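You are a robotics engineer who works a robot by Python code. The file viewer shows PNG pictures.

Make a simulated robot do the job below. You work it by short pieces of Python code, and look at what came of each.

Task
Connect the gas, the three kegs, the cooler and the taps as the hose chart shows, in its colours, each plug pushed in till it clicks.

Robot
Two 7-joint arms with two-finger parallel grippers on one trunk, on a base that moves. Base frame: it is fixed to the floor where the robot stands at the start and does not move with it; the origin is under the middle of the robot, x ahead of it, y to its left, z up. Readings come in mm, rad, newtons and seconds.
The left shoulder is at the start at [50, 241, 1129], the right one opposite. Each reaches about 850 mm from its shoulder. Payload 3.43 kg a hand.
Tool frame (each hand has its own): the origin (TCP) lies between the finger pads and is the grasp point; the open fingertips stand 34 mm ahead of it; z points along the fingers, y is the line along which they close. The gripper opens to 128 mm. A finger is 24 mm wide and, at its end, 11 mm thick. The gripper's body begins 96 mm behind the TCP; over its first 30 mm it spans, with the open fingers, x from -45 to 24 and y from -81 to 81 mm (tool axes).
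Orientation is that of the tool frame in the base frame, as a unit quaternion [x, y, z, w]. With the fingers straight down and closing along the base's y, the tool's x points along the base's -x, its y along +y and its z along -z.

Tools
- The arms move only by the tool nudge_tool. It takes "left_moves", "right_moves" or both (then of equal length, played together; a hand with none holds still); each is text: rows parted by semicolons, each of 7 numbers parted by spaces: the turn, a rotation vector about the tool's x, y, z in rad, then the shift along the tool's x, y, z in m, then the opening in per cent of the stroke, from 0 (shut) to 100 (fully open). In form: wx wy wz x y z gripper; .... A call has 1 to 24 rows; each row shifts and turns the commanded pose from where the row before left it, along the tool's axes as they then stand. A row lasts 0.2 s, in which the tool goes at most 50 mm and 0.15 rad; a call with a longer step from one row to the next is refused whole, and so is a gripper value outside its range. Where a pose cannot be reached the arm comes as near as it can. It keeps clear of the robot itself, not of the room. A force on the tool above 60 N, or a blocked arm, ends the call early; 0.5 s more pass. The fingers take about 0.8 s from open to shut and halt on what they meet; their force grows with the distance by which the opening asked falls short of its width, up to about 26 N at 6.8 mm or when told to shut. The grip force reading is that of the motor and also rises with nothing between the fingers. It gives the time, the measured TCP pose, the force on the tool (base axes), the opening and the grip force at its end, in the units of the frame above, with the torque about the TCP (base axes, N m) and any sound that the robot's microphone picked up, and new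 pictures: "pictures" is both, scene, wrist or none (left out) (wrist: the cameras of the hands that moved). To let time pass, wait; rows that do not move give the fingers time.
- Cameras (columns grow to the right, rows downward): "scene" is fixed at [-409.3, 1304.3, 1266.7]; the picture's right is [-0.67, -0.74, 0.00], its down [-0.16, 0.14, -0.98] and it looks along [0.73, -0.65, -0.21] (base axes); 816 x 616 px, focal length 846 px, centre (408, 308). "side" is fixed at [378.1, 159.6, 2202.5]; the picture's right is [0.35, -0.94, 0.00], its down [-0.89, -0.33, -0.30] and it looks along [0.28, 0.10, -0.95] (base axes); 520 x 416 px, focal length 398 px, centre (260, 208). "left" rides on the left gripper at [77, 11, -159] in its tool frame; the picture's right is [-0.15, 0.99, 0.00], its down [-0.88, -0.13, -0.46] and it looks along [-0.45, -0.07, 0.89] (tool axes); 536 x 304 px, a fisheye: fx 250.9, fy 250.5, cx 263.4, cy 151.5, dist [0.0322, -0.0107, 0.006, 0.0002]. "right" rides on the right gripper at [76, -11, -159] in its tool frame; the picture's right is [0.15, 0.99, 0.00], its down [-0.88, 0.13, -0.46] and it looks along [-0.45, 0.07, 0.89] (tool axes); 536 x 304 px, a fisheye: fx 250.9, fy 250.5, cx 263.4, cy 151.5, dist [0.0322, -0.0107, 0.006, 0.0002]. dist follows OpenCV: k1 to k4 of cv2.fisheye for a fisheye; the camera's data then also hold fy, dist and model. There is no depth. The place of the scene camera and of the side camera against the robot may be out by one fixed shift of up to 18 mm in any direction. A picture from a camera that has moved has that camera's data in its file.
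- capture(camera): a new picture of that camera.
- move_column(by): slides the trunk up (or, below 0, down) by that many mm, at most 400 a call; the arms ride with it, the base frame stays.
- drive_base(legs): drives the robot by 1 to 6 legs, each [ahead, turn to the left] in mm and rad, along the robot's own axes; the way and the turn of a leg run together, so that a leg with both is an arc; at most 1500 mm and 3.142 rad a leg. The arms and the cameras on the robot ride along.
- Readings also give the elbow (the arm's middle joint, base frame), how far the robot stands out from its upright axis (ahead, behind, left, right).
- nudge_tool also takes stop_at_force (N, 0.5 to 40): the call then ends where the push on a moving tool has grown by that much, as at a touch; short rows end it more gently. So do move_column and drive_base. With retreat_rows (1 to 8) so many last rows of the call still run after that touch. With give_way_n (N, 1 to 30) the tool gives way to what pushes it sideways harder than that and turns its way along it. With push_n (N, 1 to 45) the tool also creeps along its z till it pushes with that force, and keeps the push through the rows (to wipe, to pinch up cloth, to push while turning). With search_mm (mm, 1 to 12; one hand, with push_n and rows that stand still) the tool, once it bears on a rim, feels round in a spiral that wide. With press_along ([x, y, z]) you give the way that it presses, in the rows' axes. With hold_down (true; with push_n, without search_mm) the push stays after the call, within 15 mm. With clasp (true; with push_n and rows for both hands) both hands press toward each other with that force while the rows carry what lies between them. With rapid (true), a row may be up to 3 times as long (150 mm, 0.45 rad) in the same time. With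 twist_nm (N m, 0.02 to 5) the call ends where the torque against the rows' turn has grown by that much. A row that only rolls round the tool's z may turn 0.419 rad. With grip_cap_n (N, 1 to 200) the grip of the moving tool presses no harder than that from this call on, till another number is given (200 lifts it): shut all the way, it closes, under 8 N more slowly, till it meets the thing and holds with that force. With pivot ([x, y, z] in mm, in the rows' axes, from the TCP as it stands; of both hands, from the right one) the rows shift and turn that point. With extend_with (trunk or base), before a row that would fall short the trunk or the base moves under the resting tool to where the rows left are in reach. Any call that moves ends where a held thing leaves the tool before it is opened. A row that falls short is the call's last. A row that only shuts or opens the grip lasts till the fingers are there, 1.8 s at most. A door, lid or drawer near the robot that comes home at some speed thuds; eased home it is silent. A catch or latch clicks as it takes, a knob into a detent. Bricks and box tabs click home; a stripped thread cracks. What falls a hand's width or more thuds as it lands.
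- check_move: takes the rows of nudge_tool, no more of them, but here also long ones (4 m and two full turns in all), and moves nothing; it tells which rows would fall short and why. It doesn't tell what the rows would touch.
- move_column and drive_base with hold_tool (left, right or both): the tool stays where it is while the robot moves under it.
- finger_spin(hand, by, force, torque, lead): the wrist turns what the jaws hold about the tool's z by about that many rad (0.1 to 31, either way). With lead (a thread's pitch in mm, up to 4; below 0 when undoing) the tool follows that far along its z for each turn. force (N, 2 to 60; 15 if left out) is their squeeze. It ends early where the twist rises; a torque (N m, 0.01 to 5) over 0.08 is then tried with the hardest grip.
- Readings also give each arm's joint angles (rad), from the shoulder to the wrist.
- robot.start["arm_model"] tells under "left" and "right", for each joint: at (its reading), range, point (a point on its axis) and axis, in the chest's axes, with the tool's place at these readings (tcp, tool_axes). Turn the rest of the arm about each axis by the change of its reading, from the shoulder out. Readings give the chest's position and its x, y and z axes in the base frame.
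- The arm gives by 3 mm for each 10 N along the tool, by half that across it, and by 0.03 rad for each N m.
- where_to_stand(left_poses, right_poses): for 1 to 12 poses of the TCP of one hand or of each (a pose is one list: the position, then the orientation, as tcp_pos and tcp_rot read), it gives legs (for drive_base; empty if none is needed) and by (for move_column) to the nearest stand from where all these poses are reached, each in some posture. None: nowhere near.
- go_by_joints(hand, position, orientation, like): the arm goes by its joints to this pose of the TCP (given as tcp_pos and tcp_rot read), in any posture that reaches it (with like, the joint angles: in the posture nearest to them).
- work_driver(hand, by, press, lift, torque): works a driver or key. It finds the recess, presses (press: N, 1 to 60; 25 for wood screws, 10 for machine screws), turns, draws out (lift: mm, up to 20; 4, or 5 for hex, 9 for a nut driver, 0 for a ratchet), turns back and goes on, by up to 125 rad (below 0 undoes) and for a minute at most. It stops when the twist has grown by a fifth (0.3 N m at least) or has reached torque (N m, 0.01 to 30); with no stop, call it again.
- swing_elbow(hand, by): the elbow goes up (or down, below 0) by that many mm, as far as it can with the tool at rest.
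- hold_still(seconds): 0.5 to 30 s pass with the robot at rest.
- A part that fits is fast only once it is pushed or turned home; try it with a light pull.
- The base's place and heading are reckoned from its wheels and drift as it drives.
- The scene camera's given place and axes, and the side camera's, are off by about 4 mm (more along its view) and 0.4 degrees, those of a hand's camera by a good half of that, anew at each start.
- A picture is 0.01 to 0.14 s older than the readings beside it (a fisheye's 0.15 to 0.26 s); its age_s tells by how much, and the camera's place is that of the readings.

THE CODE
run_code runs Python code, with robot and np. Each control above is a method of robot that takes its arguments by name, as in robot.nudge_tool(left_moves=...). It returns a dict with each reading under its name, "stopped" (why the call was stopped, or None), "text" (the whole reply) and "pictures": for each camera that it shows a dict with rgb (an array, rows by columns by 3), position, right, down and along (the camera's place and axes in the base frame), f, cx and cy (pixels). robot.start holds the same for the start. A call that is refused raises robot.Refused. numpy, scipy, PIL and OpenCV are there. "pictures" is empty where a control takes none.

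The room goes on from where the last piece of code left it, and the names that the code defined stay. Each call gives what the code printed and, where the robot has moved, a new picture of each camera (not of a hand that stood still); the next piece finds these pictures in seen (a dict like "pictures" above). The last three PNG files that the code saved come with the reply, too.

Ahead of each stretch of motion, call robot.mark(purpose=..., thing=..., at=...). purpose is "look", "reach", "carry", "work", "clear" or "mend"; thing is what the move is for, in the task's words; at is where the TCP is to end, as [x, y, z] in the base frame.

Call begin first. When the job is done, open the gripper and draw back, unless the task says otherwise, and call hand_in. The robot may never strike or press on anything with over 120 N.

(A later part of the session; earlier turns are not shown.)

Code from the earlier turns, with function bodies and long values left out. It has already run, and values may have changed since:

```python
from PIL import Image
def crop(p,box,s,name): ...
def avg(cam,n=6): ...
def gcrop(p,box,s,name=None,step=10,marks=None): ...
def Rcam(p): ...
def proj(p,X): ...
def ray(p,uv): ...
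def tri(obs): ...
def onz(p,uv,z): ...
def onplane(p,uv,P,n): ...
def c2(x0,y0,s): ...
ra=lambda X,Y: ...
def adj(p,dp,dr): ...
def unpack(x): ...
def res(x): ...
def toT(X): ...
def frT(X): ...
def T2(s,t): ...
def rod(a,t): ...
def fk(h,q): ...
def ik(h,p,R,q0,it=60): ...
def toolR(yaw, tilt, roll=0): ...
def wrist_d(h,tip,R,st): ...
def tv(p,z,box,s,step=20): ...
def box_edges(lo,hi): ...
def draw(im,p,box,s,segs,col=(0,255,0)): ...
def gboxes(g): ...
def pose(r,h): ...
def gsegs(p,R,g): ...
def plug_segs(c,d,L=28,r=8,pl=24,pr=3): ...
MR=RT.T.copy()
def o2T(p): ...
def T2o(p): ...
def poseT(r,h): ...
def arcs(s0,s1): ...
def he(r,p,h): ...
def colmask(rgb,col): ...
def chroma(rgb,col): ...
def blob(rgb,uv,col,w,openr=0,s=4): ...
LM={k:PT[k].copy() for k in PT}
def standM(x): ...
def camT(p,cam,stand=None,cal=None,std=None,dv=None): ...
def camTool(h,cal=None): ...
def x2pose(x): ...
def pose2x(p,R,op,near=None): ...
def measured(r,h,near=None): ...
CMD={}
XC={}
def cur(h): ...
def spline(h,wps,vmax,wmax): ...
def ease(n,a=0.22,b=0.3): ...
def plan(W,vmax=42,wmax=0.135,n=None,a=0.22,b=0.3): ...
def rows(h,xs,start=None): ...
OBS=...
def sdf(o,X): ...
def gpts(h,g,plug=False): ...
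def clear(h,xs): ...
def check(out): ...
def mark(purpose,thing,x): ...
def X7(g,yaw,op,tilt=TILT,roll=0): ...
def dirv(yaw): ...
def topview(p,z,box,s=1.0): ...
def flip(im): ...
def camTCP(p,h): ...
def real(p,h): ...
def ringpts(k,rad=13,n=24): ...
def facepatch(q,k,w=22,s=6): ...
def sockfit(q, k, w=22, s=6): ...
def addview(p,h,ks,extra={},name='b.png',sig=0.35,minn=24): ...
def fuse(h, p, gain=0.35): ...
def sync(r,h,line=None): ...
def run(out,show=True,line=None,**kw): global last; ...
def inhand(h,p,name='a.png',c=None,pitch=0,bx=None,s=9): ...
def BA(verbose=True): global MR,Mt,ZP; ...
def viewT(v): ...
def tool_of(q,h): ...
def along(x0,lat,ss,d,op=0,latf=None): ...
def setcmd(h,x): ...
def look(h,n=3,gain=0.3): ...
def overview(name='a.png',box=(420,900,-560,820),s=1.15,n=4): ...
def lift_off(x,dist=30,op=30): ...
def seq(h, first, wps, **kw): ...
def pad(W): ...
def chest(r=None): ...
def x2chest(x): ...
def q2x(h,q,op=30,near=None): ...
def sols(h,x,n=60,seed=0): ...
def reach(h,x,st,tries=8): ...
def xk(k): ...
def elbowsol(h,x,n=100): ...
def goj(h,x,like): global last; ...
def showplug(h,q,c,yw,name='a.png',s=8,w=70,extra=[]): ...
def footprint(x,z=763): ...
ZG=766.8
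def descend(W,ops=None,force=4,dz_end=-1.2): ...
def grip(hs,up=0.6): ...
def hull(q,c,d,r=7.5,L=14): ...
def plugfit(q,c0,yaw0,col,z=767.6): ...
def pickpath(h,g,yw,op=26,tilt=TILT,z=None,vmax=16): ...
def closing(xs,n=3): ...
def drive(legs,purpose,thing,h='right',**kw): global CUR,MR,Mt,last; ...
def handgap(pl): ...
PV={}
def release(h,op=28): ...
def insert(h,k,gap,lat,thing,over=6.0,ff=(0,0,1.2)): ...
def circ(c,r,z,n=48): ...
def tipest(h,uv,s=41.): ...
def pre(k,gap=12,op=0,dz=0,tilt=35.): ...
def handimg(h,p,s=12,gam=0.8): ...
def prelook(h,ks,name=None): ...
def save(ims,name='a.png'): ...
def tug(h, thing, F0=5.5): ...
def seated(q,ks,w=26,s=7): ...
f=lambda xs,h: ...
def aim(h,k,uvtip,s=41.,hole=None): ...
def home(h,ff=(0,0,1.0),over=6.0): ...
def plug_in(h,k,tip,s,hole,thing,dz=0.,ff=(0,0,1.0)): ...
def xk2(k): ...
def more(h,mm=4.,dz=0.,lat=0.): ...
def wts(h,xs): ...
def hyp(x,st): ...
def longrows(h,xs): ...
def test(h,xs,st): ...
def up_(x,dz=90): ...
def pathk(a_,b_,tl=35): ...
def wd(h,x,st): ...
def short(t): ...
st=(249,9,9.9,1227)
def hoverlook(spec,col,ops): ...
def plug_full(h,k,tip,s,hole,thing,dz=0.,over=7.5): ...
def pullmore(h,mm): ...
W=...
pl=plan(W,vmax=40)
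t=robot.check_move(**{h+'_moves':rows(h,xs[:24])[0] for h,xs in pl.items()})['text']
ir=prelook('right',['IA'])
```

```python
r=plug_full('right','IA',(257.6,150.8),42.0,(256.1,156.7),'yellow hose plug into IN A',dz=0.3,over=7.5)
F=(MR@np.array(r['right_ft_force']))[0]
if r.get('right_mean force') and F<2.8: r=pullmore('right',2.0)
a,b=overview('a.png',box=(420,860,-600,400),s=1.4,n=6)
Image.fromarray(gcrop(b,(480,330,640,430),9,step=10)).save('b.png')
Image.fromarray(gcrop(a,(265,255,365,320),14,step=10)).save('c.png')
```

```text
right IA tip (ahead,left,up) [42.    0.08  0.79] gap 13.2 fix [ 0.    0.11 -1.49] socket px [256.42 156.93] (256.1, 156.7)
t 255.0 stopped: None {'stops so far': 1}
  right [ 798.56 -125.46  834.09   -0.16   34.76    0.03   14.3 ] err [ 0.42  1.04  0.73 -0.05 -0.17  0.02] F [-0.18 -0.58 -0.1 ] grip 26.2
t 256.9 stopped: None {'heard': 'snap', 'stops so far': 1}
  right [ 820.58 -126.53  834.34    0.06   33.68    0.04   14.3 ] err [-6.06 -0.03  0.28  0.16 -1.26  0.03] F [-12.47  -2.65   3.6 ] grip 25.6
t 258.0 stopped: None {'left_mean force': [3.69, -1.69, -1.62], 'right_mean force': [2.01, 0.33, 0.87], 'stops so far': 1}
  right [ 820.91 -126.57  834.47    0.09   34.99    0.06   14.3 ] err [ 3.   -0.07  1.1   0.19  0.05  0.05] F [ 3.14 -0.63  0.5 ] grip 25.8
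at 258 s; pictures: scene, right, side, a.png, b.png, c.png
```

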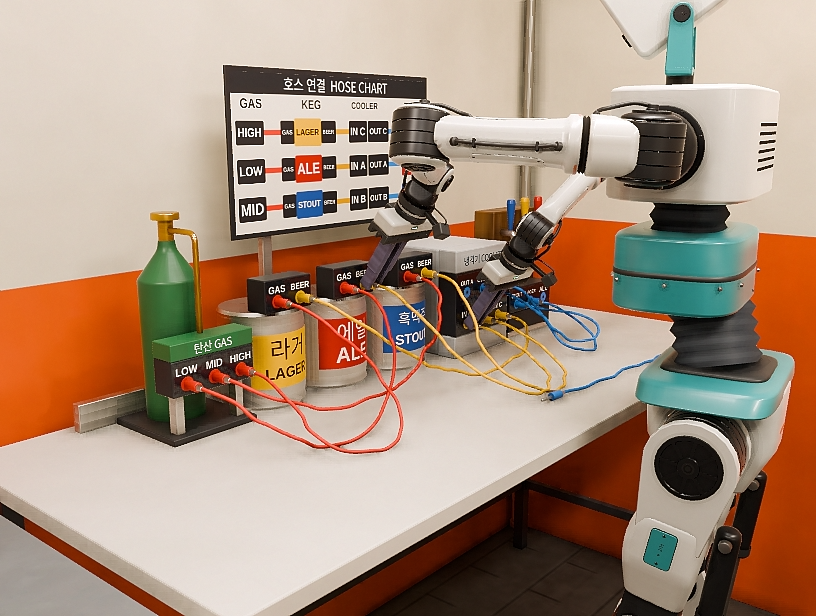

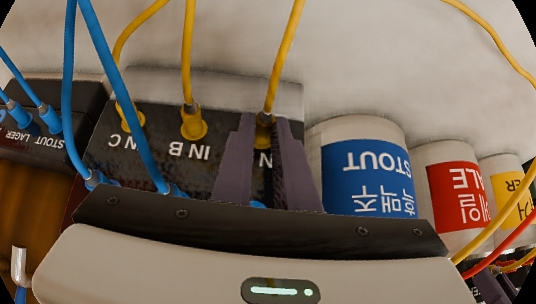

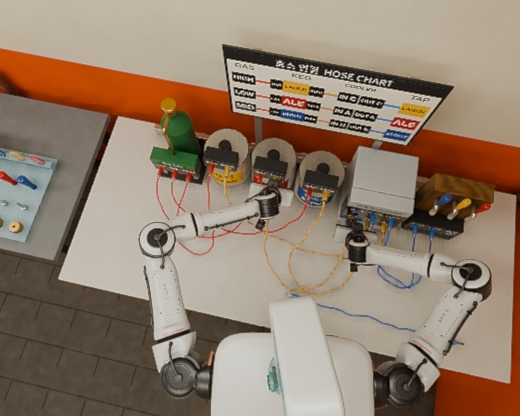

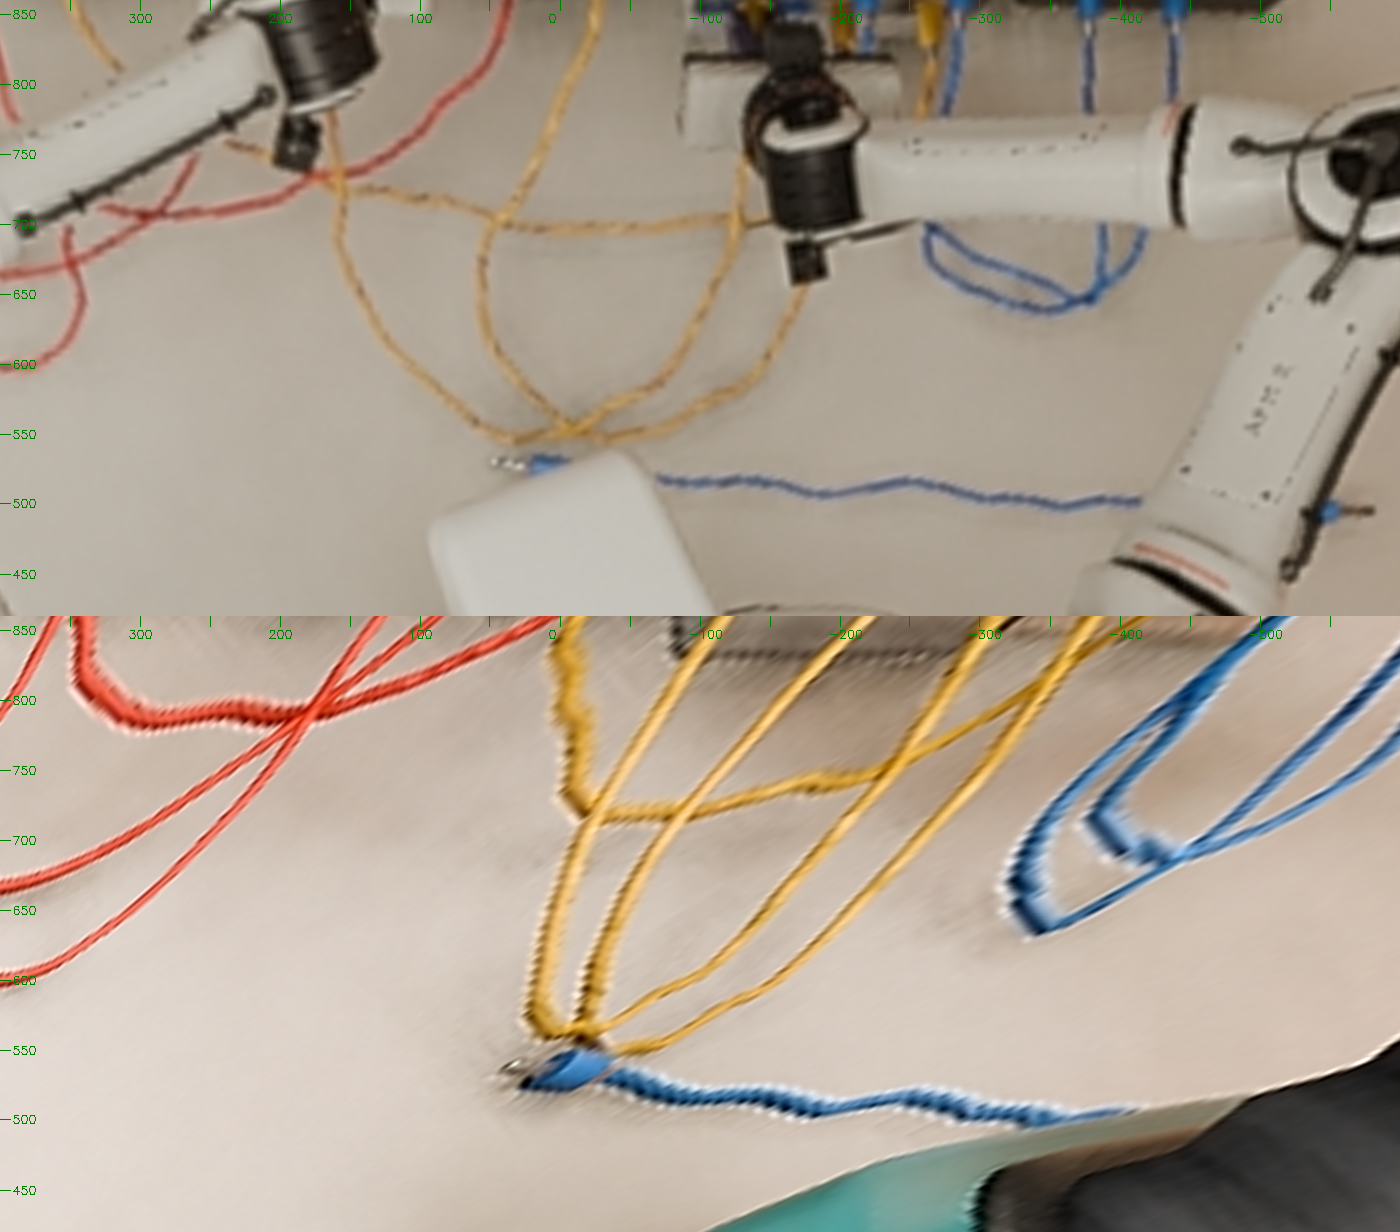

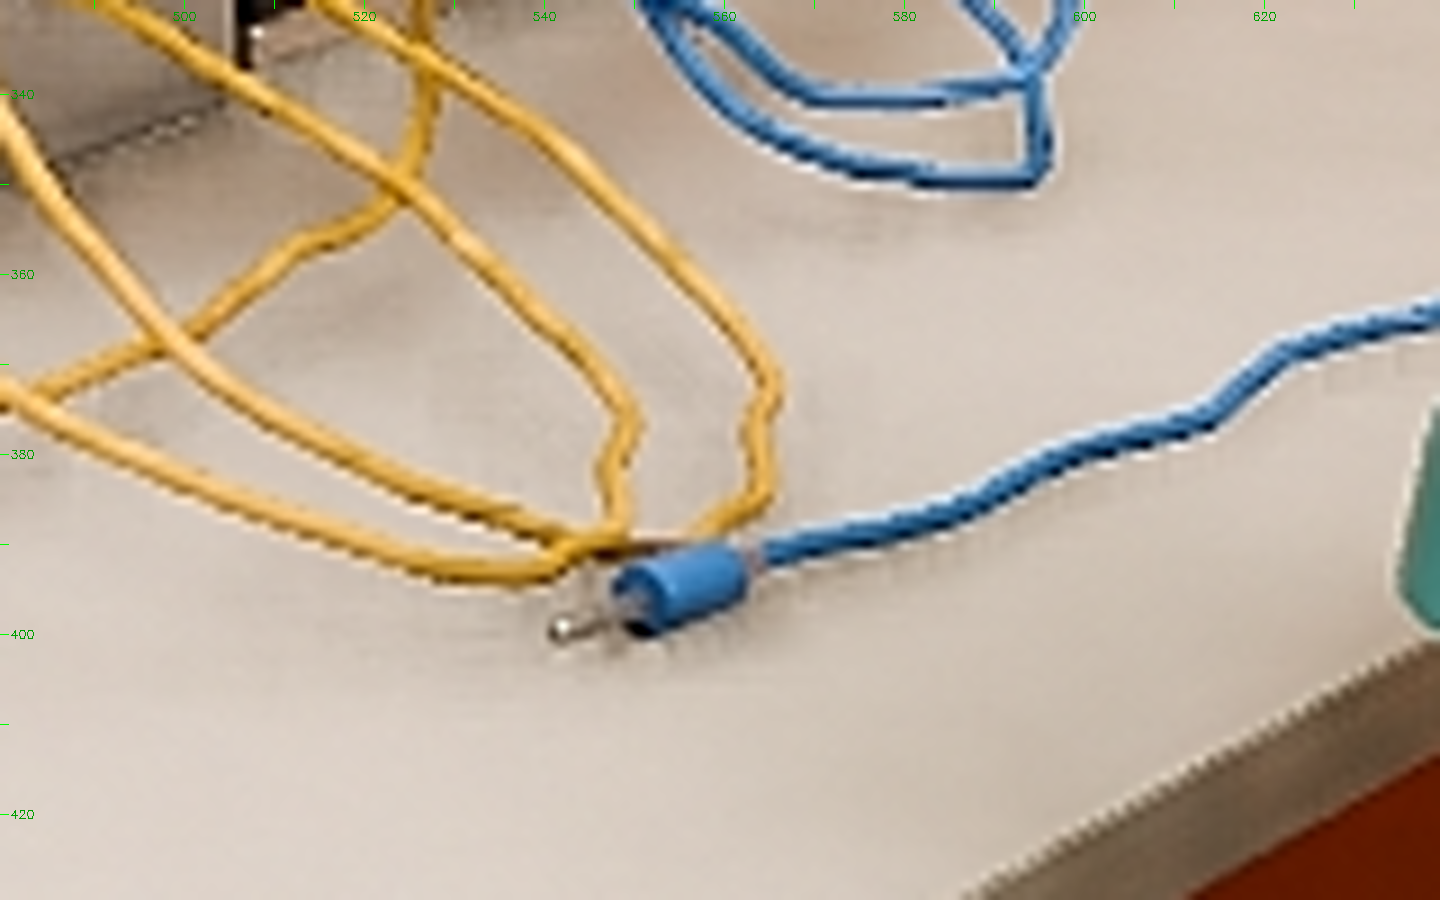

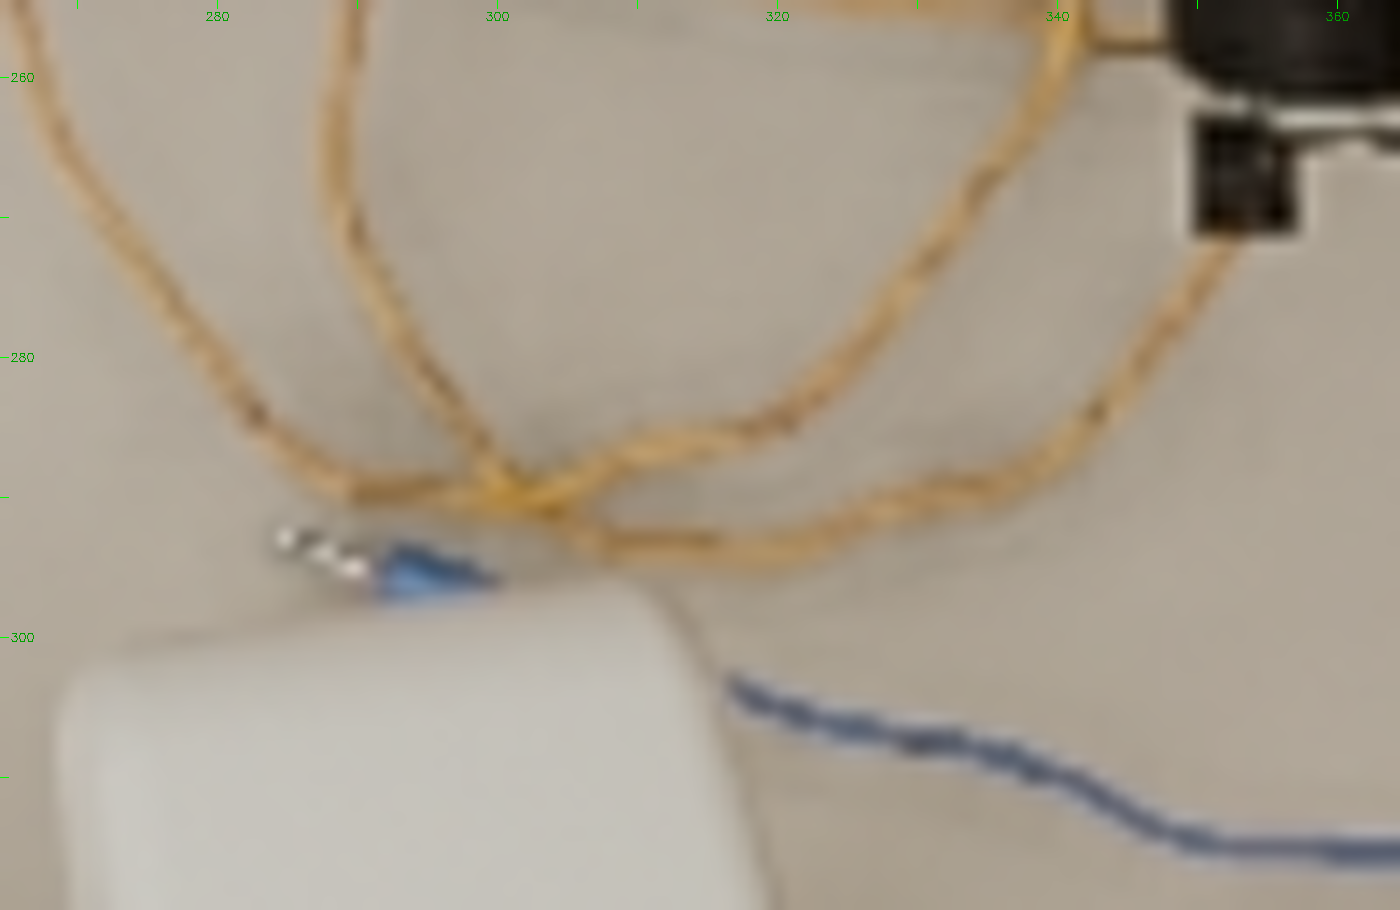

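```python
print([(o[0],)+tuple(np.round(np.ravel(np.r_[tuple(np.ravel(v) for v in o[2:])]),0)) for o in OBS if o[0] not in('headL','headA','headS')] if False else OBS)
print('table right end',onz(a,(511,384),760),onz(a,(516,192),760))
print('wall foot in scene',[onz(b,uv,0).round() for uv in ((600,465),(560,455))])
gr=np.array([495,-537,768.]); yr=-90.
base_=[lift_off(cur('right'),36,28),X7([735,-170,915],-12,27),X7([640,-380,885],-50,26),X7([520,-512,820],-82,26),X7(gr-dirv(yr)*10+[0,0,22],yr,26),X7(gr,yr,26),
  X7([500,-610,782],-88,0),X7([520,-672,805],-78,0),X7([630,-620,860],-42,0),X7([725,-490,858],-8,0),pre('TA',14),pre('TA',-34),lift_off(pre('TA',-28),36,28),X7([720,-400,910],15,26)]
for yw_,g_ in ((92,(515,-126)),(105,(530,-140)),(115,(545,-150))):
    g_=np.array([*g_,768.])
    xs=base_+[X7([590,-230,850],65,26),X7(g_-dirv(yw_)*10+[0,0,22],yw_,26),X7(g_,yw_,26),X7(g_+[25,-5,45],yw_-15,0),X7([670,-140,915],25,0),pre('OA',14),pre('OA',-34)]
    print(yw_,short(robot.check_move(right_moves=longrows('right',xs))['text']),[wd('right',x,st) for x in xs])
```

```text
[('gasbase', 'b', (863, 443, 700), (1020, 610, 773)), ('gaspanel', 'b', (863, 443, 838), (905, 608, 927)), ('pipe', 'c', (888, 526, 10), (926, 1115)), ('bottle', 'c', (955, 526, 56), (760, 1135)), ('kegL', 'c', (951, 352, 77), (760, 946)), ('kegA', 'c', (951, 182, 77), (760, 946)), ('kegS', 'c', (938, 12, 77), (760, 946)), ('headL', 'b', (873, 298, 940), (920, 407, 999)), ('headA', 'b', (873, 128, 940), (920, 237, 999)), ('headS', 'b', (859.5, -43, 940), (907, 67, 999)), ('cooler', 'b', (835, -283, 700), (1030, -92, 998)), ('tapbox', 'b', (846, -502, 700), (960, -321, 878)), ('taps', 'b', (845, -485, 962), (960, -338, 1095)), ('chart', 'b', (1020, -260, 1000), (1060, 330, 1400)), ('wall', 'b', (0, -900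, 0), (1200, -755, 2000))]
table right end [ 402.02 -745.93  760.  ] [1094.35 -741.18  760.  ]
wall foot in scene [array([ 1144., -1419.,     0.]), array([ 1309., -1407.,     0.])]
92 row 16, 17, 18, 19 row 16: joint 1 at its end  16.0 mm and 0.052 rad [348, 273, 238, 281, 306, 327, 360, 391, 374, 371, 418, 454, 423, 333, 284, 290, 304, 261, 211, 314, 357]
105 row 16, 17, 18, 19 row 16: joint 1, 7 at its end  6.0 mm and 0.035 rad [348, 273, 238, 281, 306, 327, 360, 391, 374, 371, 418, 454, 423, 333, 284, 327, 338, 299, 211, 314, 357]
115 row 16, 17, 18, 19 row 16: joint 1 at its end  6.0 mm and 0.035 rad [348, 273, 238, 281, 306, 327, 360, 391, 374, 371, 418, 454, 423, 333, 284, 358, 367, 333, 211, 314, 357]
at 258 s; pictures: scene, side
```

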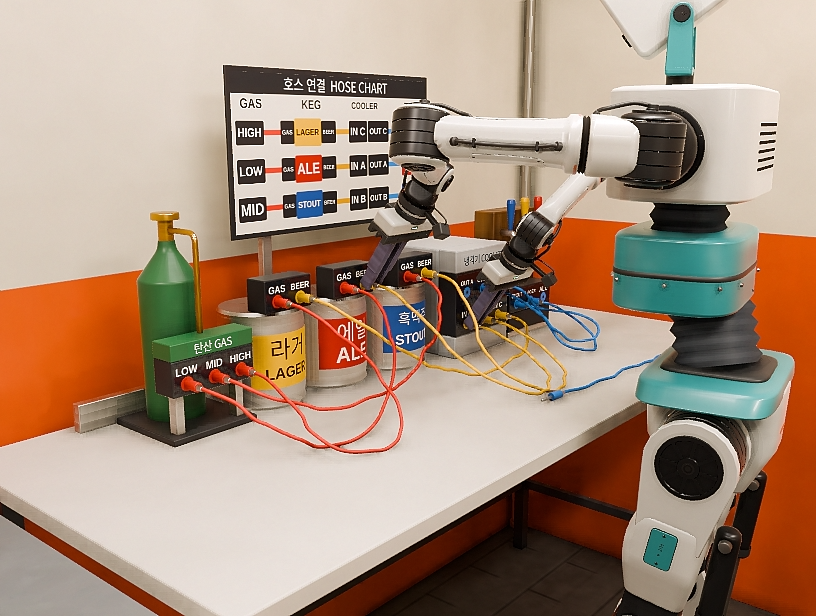

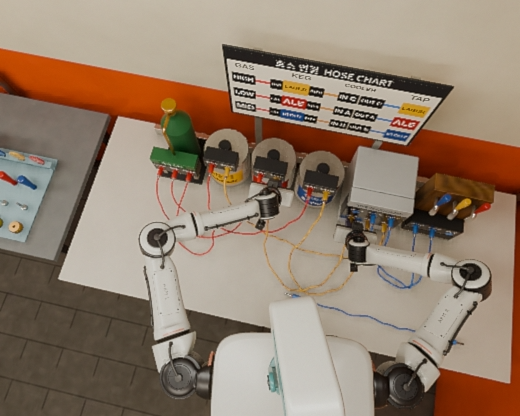

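```python
OBS[-1]=('wall','b',(0,-1500,0),(1500,-1300,2000))
base2=[lift_off(cur('right'),36,28),X7([735,-170,915],-12,27),X7([655,-390,865],-50,26),X7(gr-dirv(yr)*10+[0,0,22],yr,26),
  X7([520,-660,805],-78,0),X7([725,-490,858],-8,0),pre('TA',-34),X7([730,-400,900],10,26)]
for tl in (35,25,15):
  for g_ in ((515,-40),(515,-90),(515,-130),(560,-150),(560,-200)):
    o=[]
    for yw_ in (88,100,115):
        g3=np.array([*g_,768.])
        xs=base2+[X7((g3+[730,-400,900])/2*[1,1,0]+[0,30,845],55,26,tl),X7(g3-dirv(yw_)*10+[0,0,22],yw_,26,tl),X7(g3,yw_,26,tl),X7(g3+[40,0,35],yw_-20,0,tl),X7([720,-130,900],25,0,tl),pre('OA',14,tilt=tl)]
        o.append(short(robot.check_move(right_moves=longrows('right',xs))['text'])[:60])
    print(tl,g_,o)
```

```text
35 (515, -40) ['OK', 'row 10, 11, 12, 13 row 10: joint 1, 5 at its end  95.0 mm an', 'row 10, 11, 12, 13 row 10: joint 1, 5 at its end  83.0 mm an']
35 (515, -90) ['row 10, 11, 12, 13 row 10: joint 1, 5 at its end  56.0 mm an', 'row 10, 11, 12, 13 row 10: joint 1 at its end  48.0 mm and 0', 'row 10, 11, 12, 13 row 10: joint 1, 7 at its end  38.0 mm an']
35 (515, -130) ['row 10, 11, 12, 13 row 10: joint 1 at its end  19.0 mm and 0', 'row 10, 11, 12, 13 row 10: joint 1, 7 at its end  13.0 mm an', 'row 10, 11, 12 row 10: joint 1, 7 at its end  15.0 mm and 0.']
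35 (560, -150) ['row 11, 12, 13 row 11: joint 1, 7 at its end  25.0 mm and 0.', 'row 11, 12 row 11: joint 1 at its end  25.0 mm and 0.0 rad', 'row 10, 11, 12 row 10: joint 1 at its end  8.0 mm and 0.07 r']
35 (560, -200) ['row 11 row 11: joint 1 at its end  3.0 mm and 0.0 rad', 'row 11 row 11: joint 1 at its end  9.0 mm and 0.0 rad', 'row 11, 12 row 11: joint 1, 5 at its end  21.0 mm and 0.0 ra']
25 (515, -40) ['OK', 'OK', 'row 10, 11, 12, 13 row 10: joint 1, 5 at its end  60.0 mm an']
25 (515, -90) ['row 10, 11, 12, 13 row 10: joint 1, 5 at its end  52.0 mm an', 'row 10, 11, 12, 13 row 10: joint 1, 5 at its end  40.0 mm an', 'row 10, 11, 12 row 10: joint 1, 5 at its end  28.0 mm and 0.']
25 (515, -130) ['row 10, 11, 12 row 10: joint 1, 5 at its end  21.0 mm and 0.', 'row 10, 11, 12 row 10: joint 1, 5 at its end  11.0 mm and 0.', 'row 10, 11, 12 row 10: joint 1 at its end  5.0 mm and 0.035 ']
25 (560, -150) ['row 11, 12 row 11: joint 1 at its end  23.0 mm and 0.0 rad', 'row 11, 12 row 11: joint 1 at its end  18.0 mm and 0.0 rad', 'row 11, 12 row 11: joint 1, 2 at its end  17.0 mm and 0.0 ra']
25 (560, -200) ['OK', 'OK', 'row 11 row 11: joint 1, 5 at its end  4.0 mm and 0.0 rad']
15 (515, -40) ['OK', 'OK', 'OK']
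15 (515, -90) ['OK', 'OK', 'row 10, 11, 12, 13 row 10: joint 1, 2 at its end  34.0 mm an']
15 (515, -130) ['row 10, 11, 12 row 10: joint 1, 5 at its end  20.0 mm and 0.', 'row 10, 11, 12 row 10: joint 1, 2 at its end  12.0 mm and 0.', 'row 10, 11, 12 row 10: joint 1, 2 at its end  8.0 mm and 0.0']
15 (560, -150) ['row 11, 12 row 11: joint 1 at its end  20.0 mm and 0.0 rad', 'row 11, 12 row 11: joint 1 at its end  18.0 mm and 0.0 rad', 'row 10, 11, 12 row 10: joint 2, 7 at its end  22.0 mm and 0.']
15 (560, -200) ['OK', 'OK', 'row 10 row 10: joint 2, 5 at its end  10.0 mm and 0.105 rad']
at 258 s; pictures: scene, side
```

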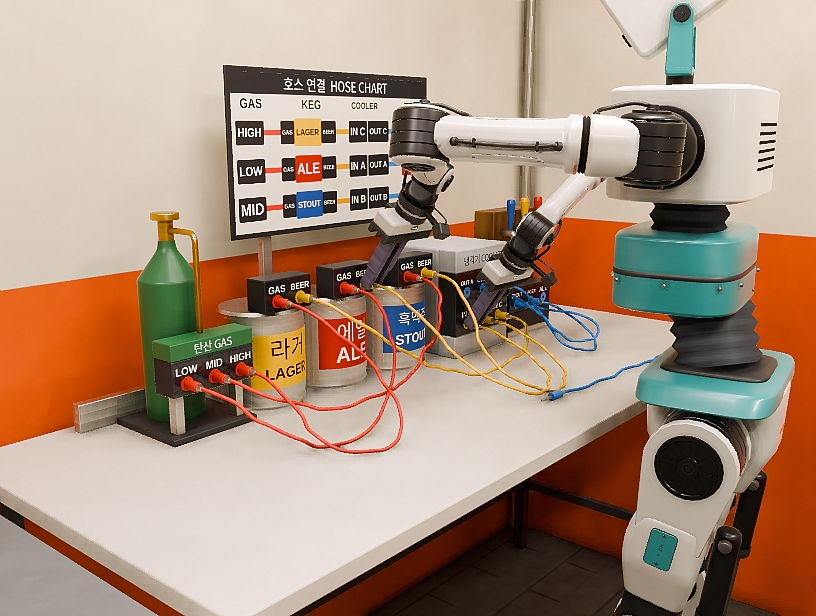

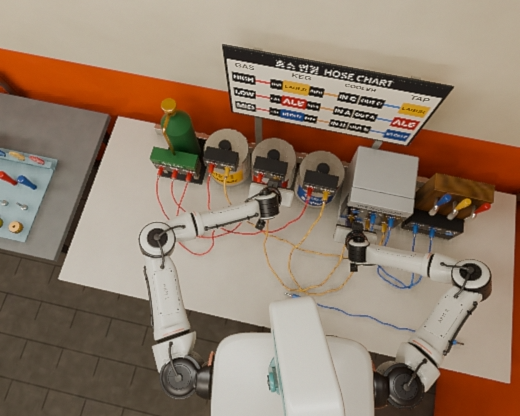

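```python
gb=np.array([527,8,768.]); yb=88.
hr=X7(gb-dirv(yb)*10+[-3,0,23],yb,22)
rl=release('left'); rr=release('right')
keep={h:(CMD[h],XC[h]) for h in CMD}
setcmd('left',rl[-1]); setcmd('right',rr[-1])
W={'left':[lift_off(rl[-1],34,28),X7([790,200,1015],0,30),X7([745,275,1030],0,32),X7([715,330,1030],0,34)],
   'right':[lift_off(rr[-1],34,28),X7([725,-85,880],22,26),X7([605,-15,835],62,23),hr]}
pl=plan(W)
for h in keep: CMD[h],XC[h]=keep[h]
full={'left':np.vstack([rl,pl['left']]),'right':np.vstack([rr,pl['right']])}
check(full); print(handgap(full)); print([wd('right',x,st) for x in pl['right']])
carry=[X7(gb,yb,22),X7([535,6,795],84,0),X7([600,-5,850],62,0),X7([705,-75,905],25,0),pre('OA',14),pre('OA',-34),lift_off(pre('OA',-28),36,28),X7([735,-230,935],-20,26),X7([650,-400,860],-65,26)]
for g_,y_ in (((520,-490),-100),((560,-450),-120),((590,-420),-135)):
    g3=np.array([*g_,768.])
    xs=list(pl['right'][2::4])+[hr]+carry+[X7(g3-dirv(y_)*10+[0,0,22],y_,26),X7(g3,y_,26),X7(g3+[30,-30,40],y_+30,0),X7([720,-490,860],-15,0),pre('TA',14),pre('TA',-34)]
    print(g_,len(xs),short(robot.check_move(right_moves=longrows('right',xs))['text']),[wd('right',x,st) for x in xs])
```

```text
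left 21 rows {'finger': (5.2, 'headA', 0), 'body': (100.9, 'headS', 0), 'cam': (183.7, 'headA', 1)}
right 21 rows {'finger': (6.5, 'cooler', 0), 'body': (65.4, 'cooler', 1), 'cam': (166.8, 'cooler', 0)}
every row is in reach
158.5
[367, 352, 337, 317, 298, 284, 273, 266, 263, 262, 263, 265, 267, 271, 275, 279, 282, 284, 286]
(520, -490) 21 OK [337, 273, 263, 275, 286, 286, 308, 285, 256, 259, 314, 357, 325, 263, 287, 319, 336, 296, 357, 418, 454]
(560, -450) 21 OK [337, 273, 263, 275, 286, 286, 308, 285, 256, 259, 314, 357, 325, 263, 287, 382, 393, 336, 357, 418, 454]
(590, -420) 21 OK [337, 273, 263, 275, 286, 286, 308, 285, 256, 259, 314, 357, 325, 263, 287, 433, 440, 385, 357, 418, 454]
at 258 s; pictures: scene, side
```

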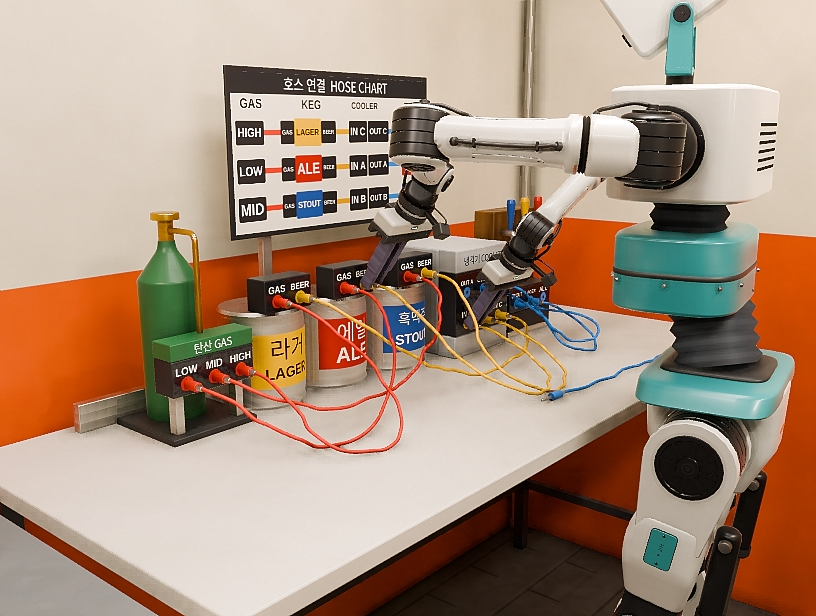

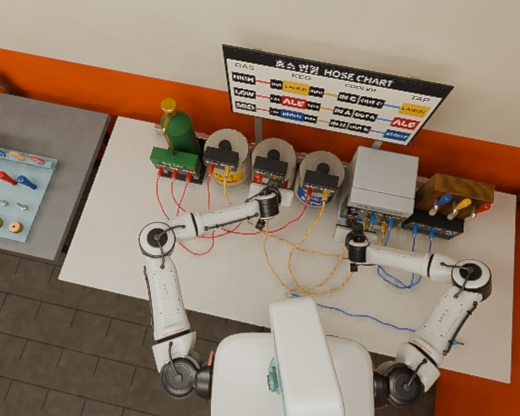

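```python
mark('clear','yellow hose plugs in ALE beer and IN A',rr[-1]); run({'left':rl,'right':rr})
mark('reach','blue hose for OUT A to ALE tap',pl['right'][-1]); r=run(pl)
p,q=look('right'); g,yw=plugfit(q,gb,yb,'B')
e_=np.cross([0,0,1],dirv(yw))
showplug('right',q,g,yw,name='a.png',w=50,s=10,extra=footprint(X7(g+e_*3.5,yw,22)))
Image.fromarray(tv(q,763.5,(480,580,-60,70),9,10)).save('b.png')
```

```text
t 259.2 stopped: None {'left_mean force': [1.38, -0.3, -0.46], 'right_mean force': [0.53, 0.23, 0.02], 'stops so far': 1}
  left [856.89 159.12 960.25   0.71  35.24   0.08  28.1 ] err [-0.03  0.46  1.16  0.    0.28  0.07] F [-1.14 -0.25  0.3 ] grip 0.0
  right [ 818.54 -126.25  833.18    0.1    35.02    0.05   28.5 ] err [ 0.64  0.26 -0.19  0.2   0.08  0.04] F [-0.19 -0.68  0.1 ] grip 0.1
t 263.6 stopped: None {'stops so far': 1}
  left [ 716.27  329.64 1030.6    -0.01   34.77    0.11   34.  ] err [ 1.27 -0.36  0.6  -0.01 -0.23  0.11] F [ 0.09 -0.11 -0.1 ] grip 0.1
  right [524.14  -2.54 790.83  88.01  34.88   0.15  22.3 ] err [ 0.48 -0.54 -0.17  0.01 -0.12  0.15] F [ 0.67 -0.29  0.4 ] grip 0.0
plug [524.63  13.33  86.22] score 22.5
box (np.int64(212), np.int64(64), np.int64(312), np.int64(164)) scale 10
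at 264 s; pictures: scene, right, left, side, a.png, b.png
```

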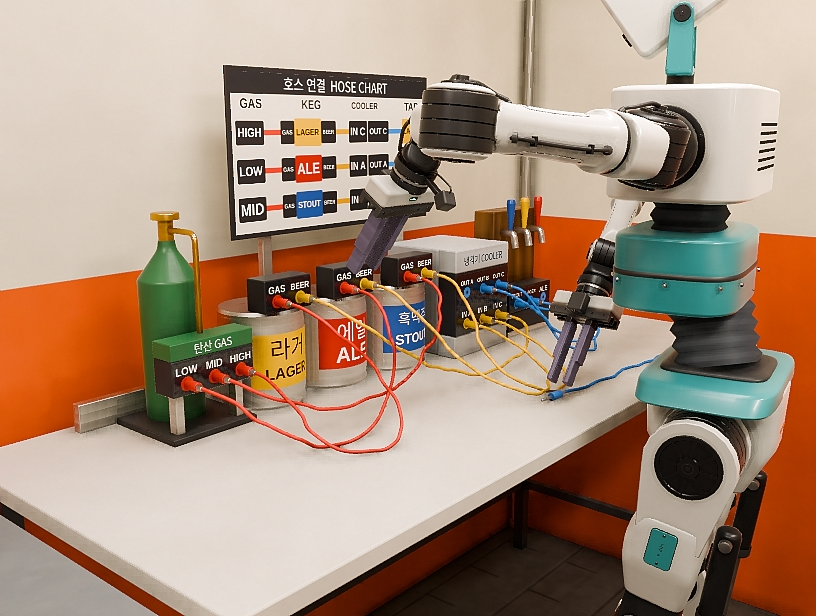

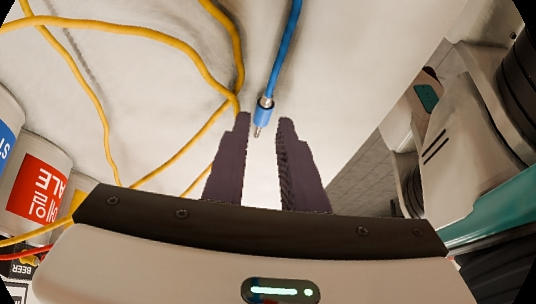

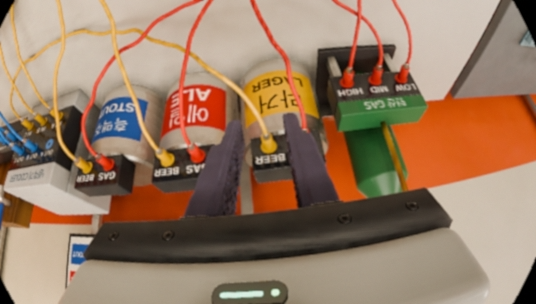

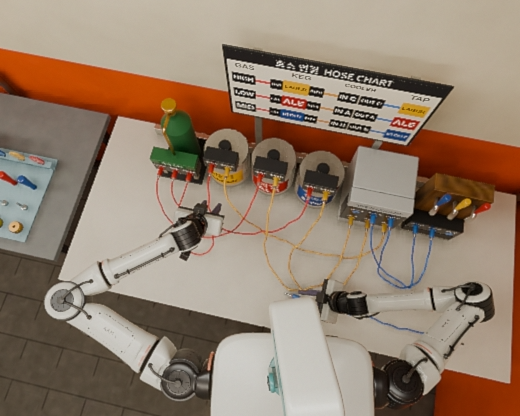

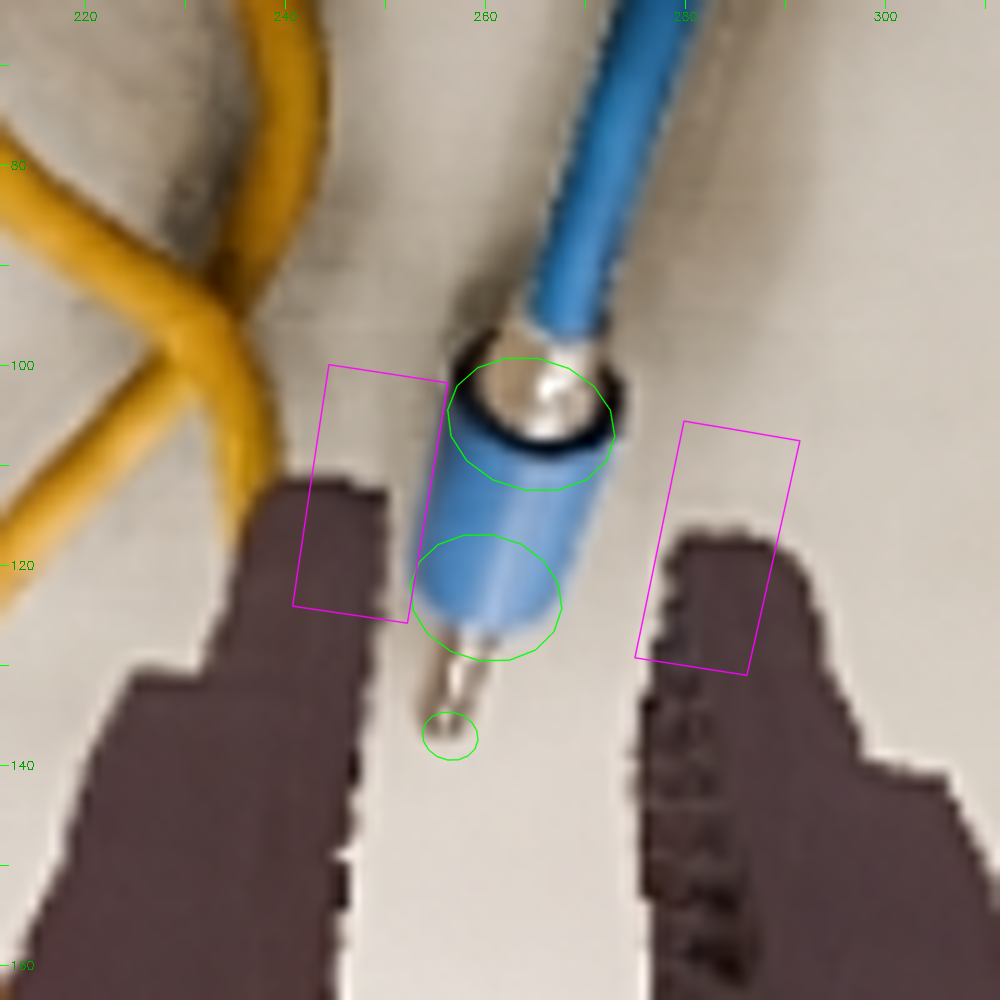

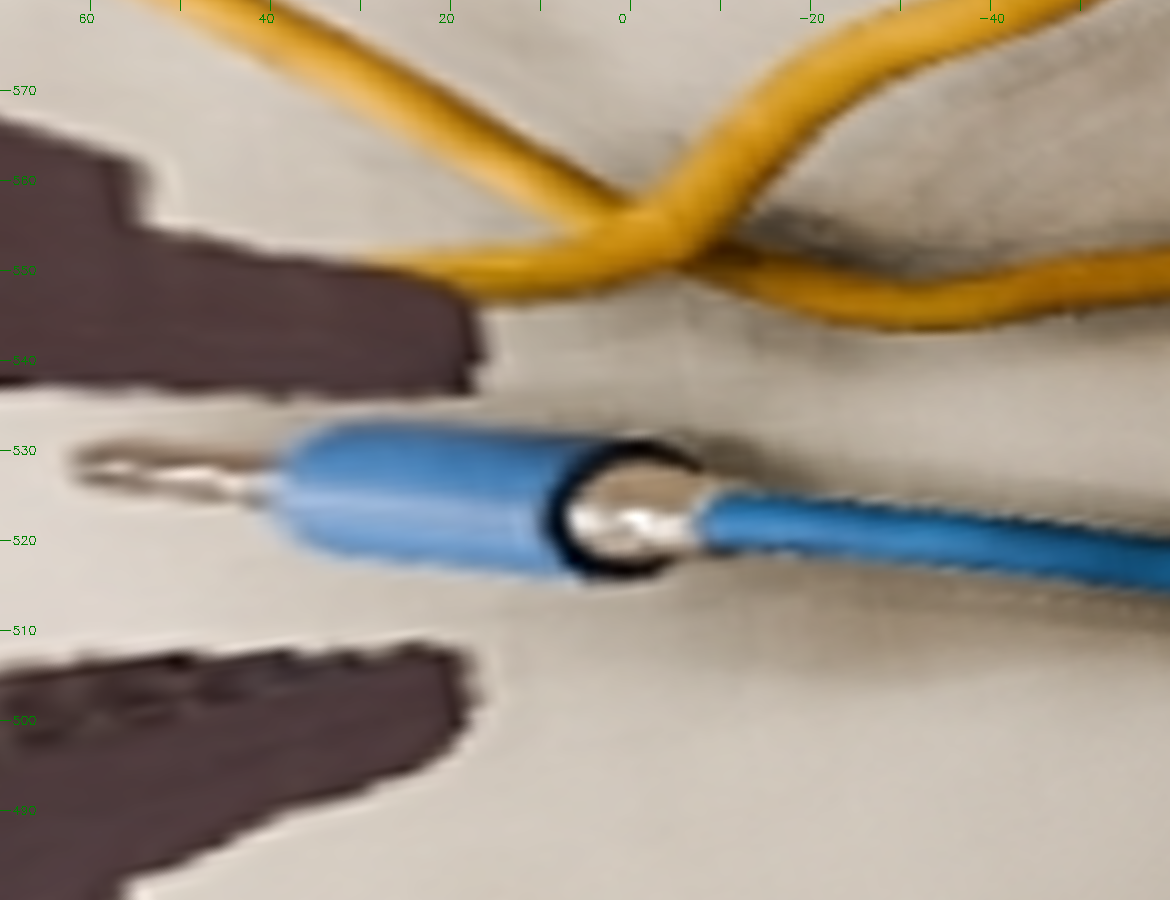

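```python
rear=onz(q,(265.4,102.2),767.8); tipp=onz(q,(255.8,134.3),767.8); print(rear,tipp,np.linalg.norm(tipp-rear))
yw=np.degrees(np.arctan2(*(tipp-rear)[[1,0]])); g=rear+dirv(yw)*14; print(g,yw)
e_=np.cross([0,0,1],dirv(yw)); g2=g+e_*2.3+dirv(yw)*0.6
showplug('right',q,g,yw,name='b.png',w=40,s=8,extra=footprint(X7(np.r_[g2[:2],ZG],yw,22)))
mark('reach','blue hose for OUT A to ALE tap',X7([*g2[:2],ZG],yw,22))
r=descend({'right':(g2,yw)},{'right':22},force=3.5,dz_end=-0.4); print(XC['right'])
p,q2=look('right',gain=0); save([handimg('right',p)],'a.png')
```

```text
[523.5   -5.95 767.8 ] [528.41  48.51 767.8 ] 54.688649887865225
[524.75   7.99 767.8 ] 84.8453973661144
box (np.int64(222), np.int64(71), np.int64(302), np.int64(151)) scale 8
t 265.3 stopped: None {'stops so far': 1}
  right [522.55   8.7  768.86  85.13  34.98   0.2   22.3 ] err [ 0.03 -0.09  2.46  0.28  0.02  0.2 ] F [-1.77 -0.37  0.2 ] grip 0.0
[522.52   8.79 766.4   84.85  34.96   0.    22.  ]
right nominal tip [257.7 149.6]
at 265 s; pictures: scene, right, side, b.png, a.png
```

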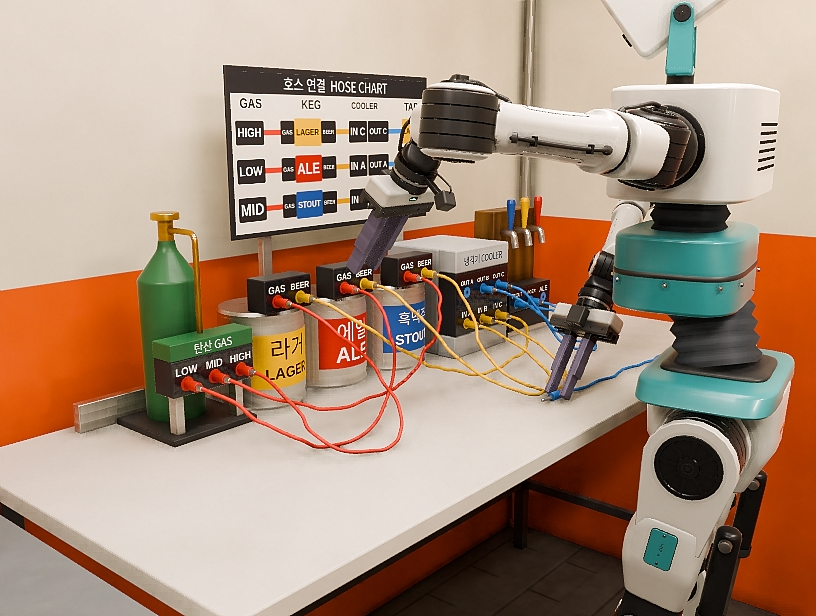

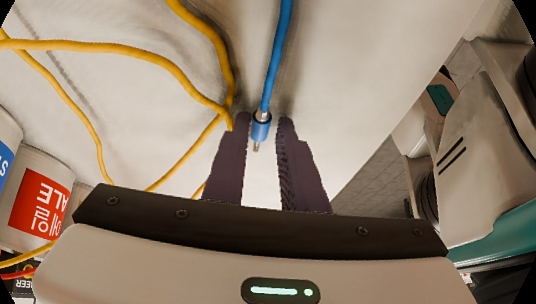

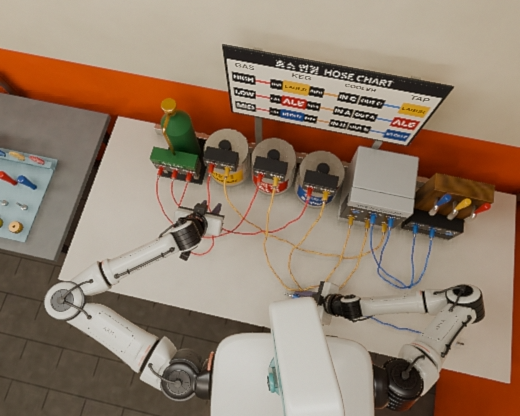

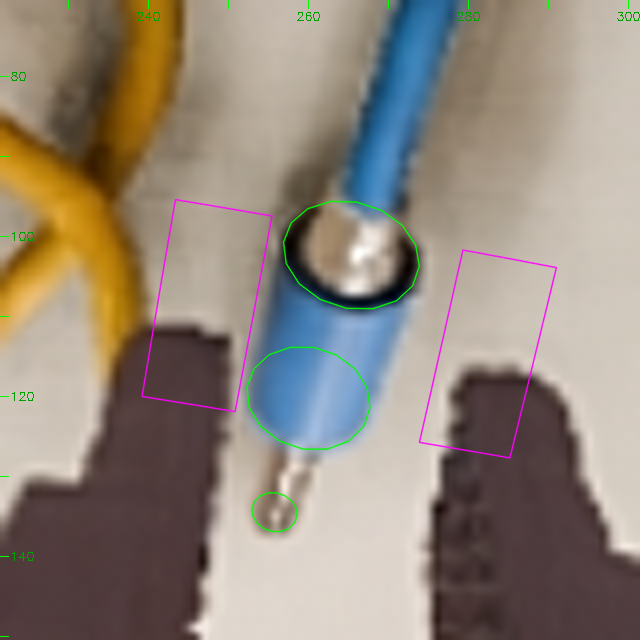

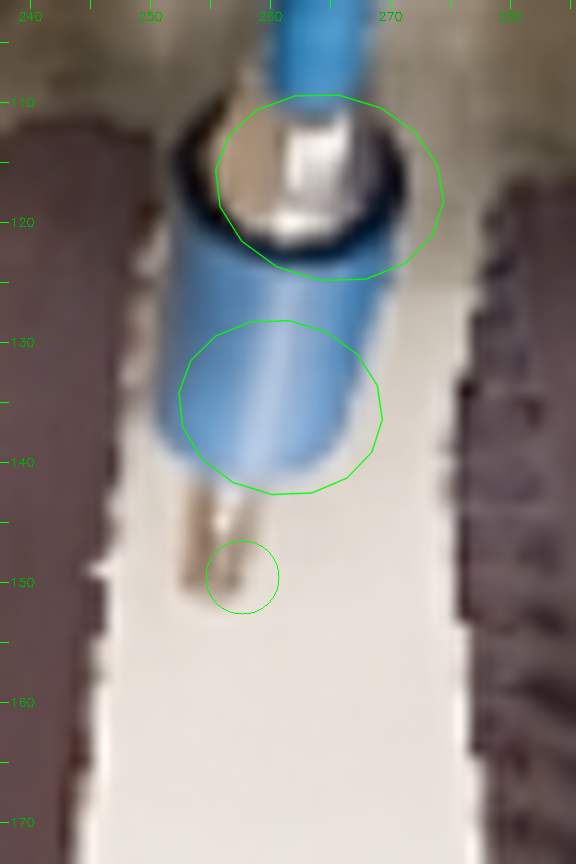

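```python
x=cur('right'); x[2]-=1.5; x[6]=0; r=run({'right':np.array([x]*3)})
p,q2=look('right',gain=0); save([handimg('right',p)],'a.png')
W={'right':[X7([522,8,790],84,0),X7([560,-5,830],72,0),X7([640,-45,885],42,0),X7([725,-112,908],9,0),pre('OA',14)]}
pl=plan(W,vmax=36); check(pl); print([wd('right',x,st) for x in pl['right']])
print([round(np.linalg.norm(x[:3]-[495,-537,768])) for x in pl['right']])
```

```text
t 266.0 stopped: None {'left_mean force': [0.05, -0.45, 0.07], 'right_mean force': [0.68, -0.9, 2.55], 'stops so far': 1}
  right [522.73   8.12 766.49  84.9   35.05   0.02  14.5 ] err [ 0.21 -0.68  1.59  0.06  0.09  0.02] F [-0.04 -1.81  2.1 ] grip 25.5
right nominal tip [257.7 149.6]
right 15 rows {'finger': (48.2, 'cooler', 14), 'body': (115.9, 'cooler', 14), 'cam': (210.2, 'cooler', 14)}
every row is in reach
[291, 275, 261, 249, 240, 234, 232, 233, 235, 241, 254, 271, 290, 305, 314]
[546, 546, 542, 538, 534, 531, 527, 522, 515, 507, 503, 504, 508, 513, 516]
at 266 s; pictures: scene, right, side, a.png
```

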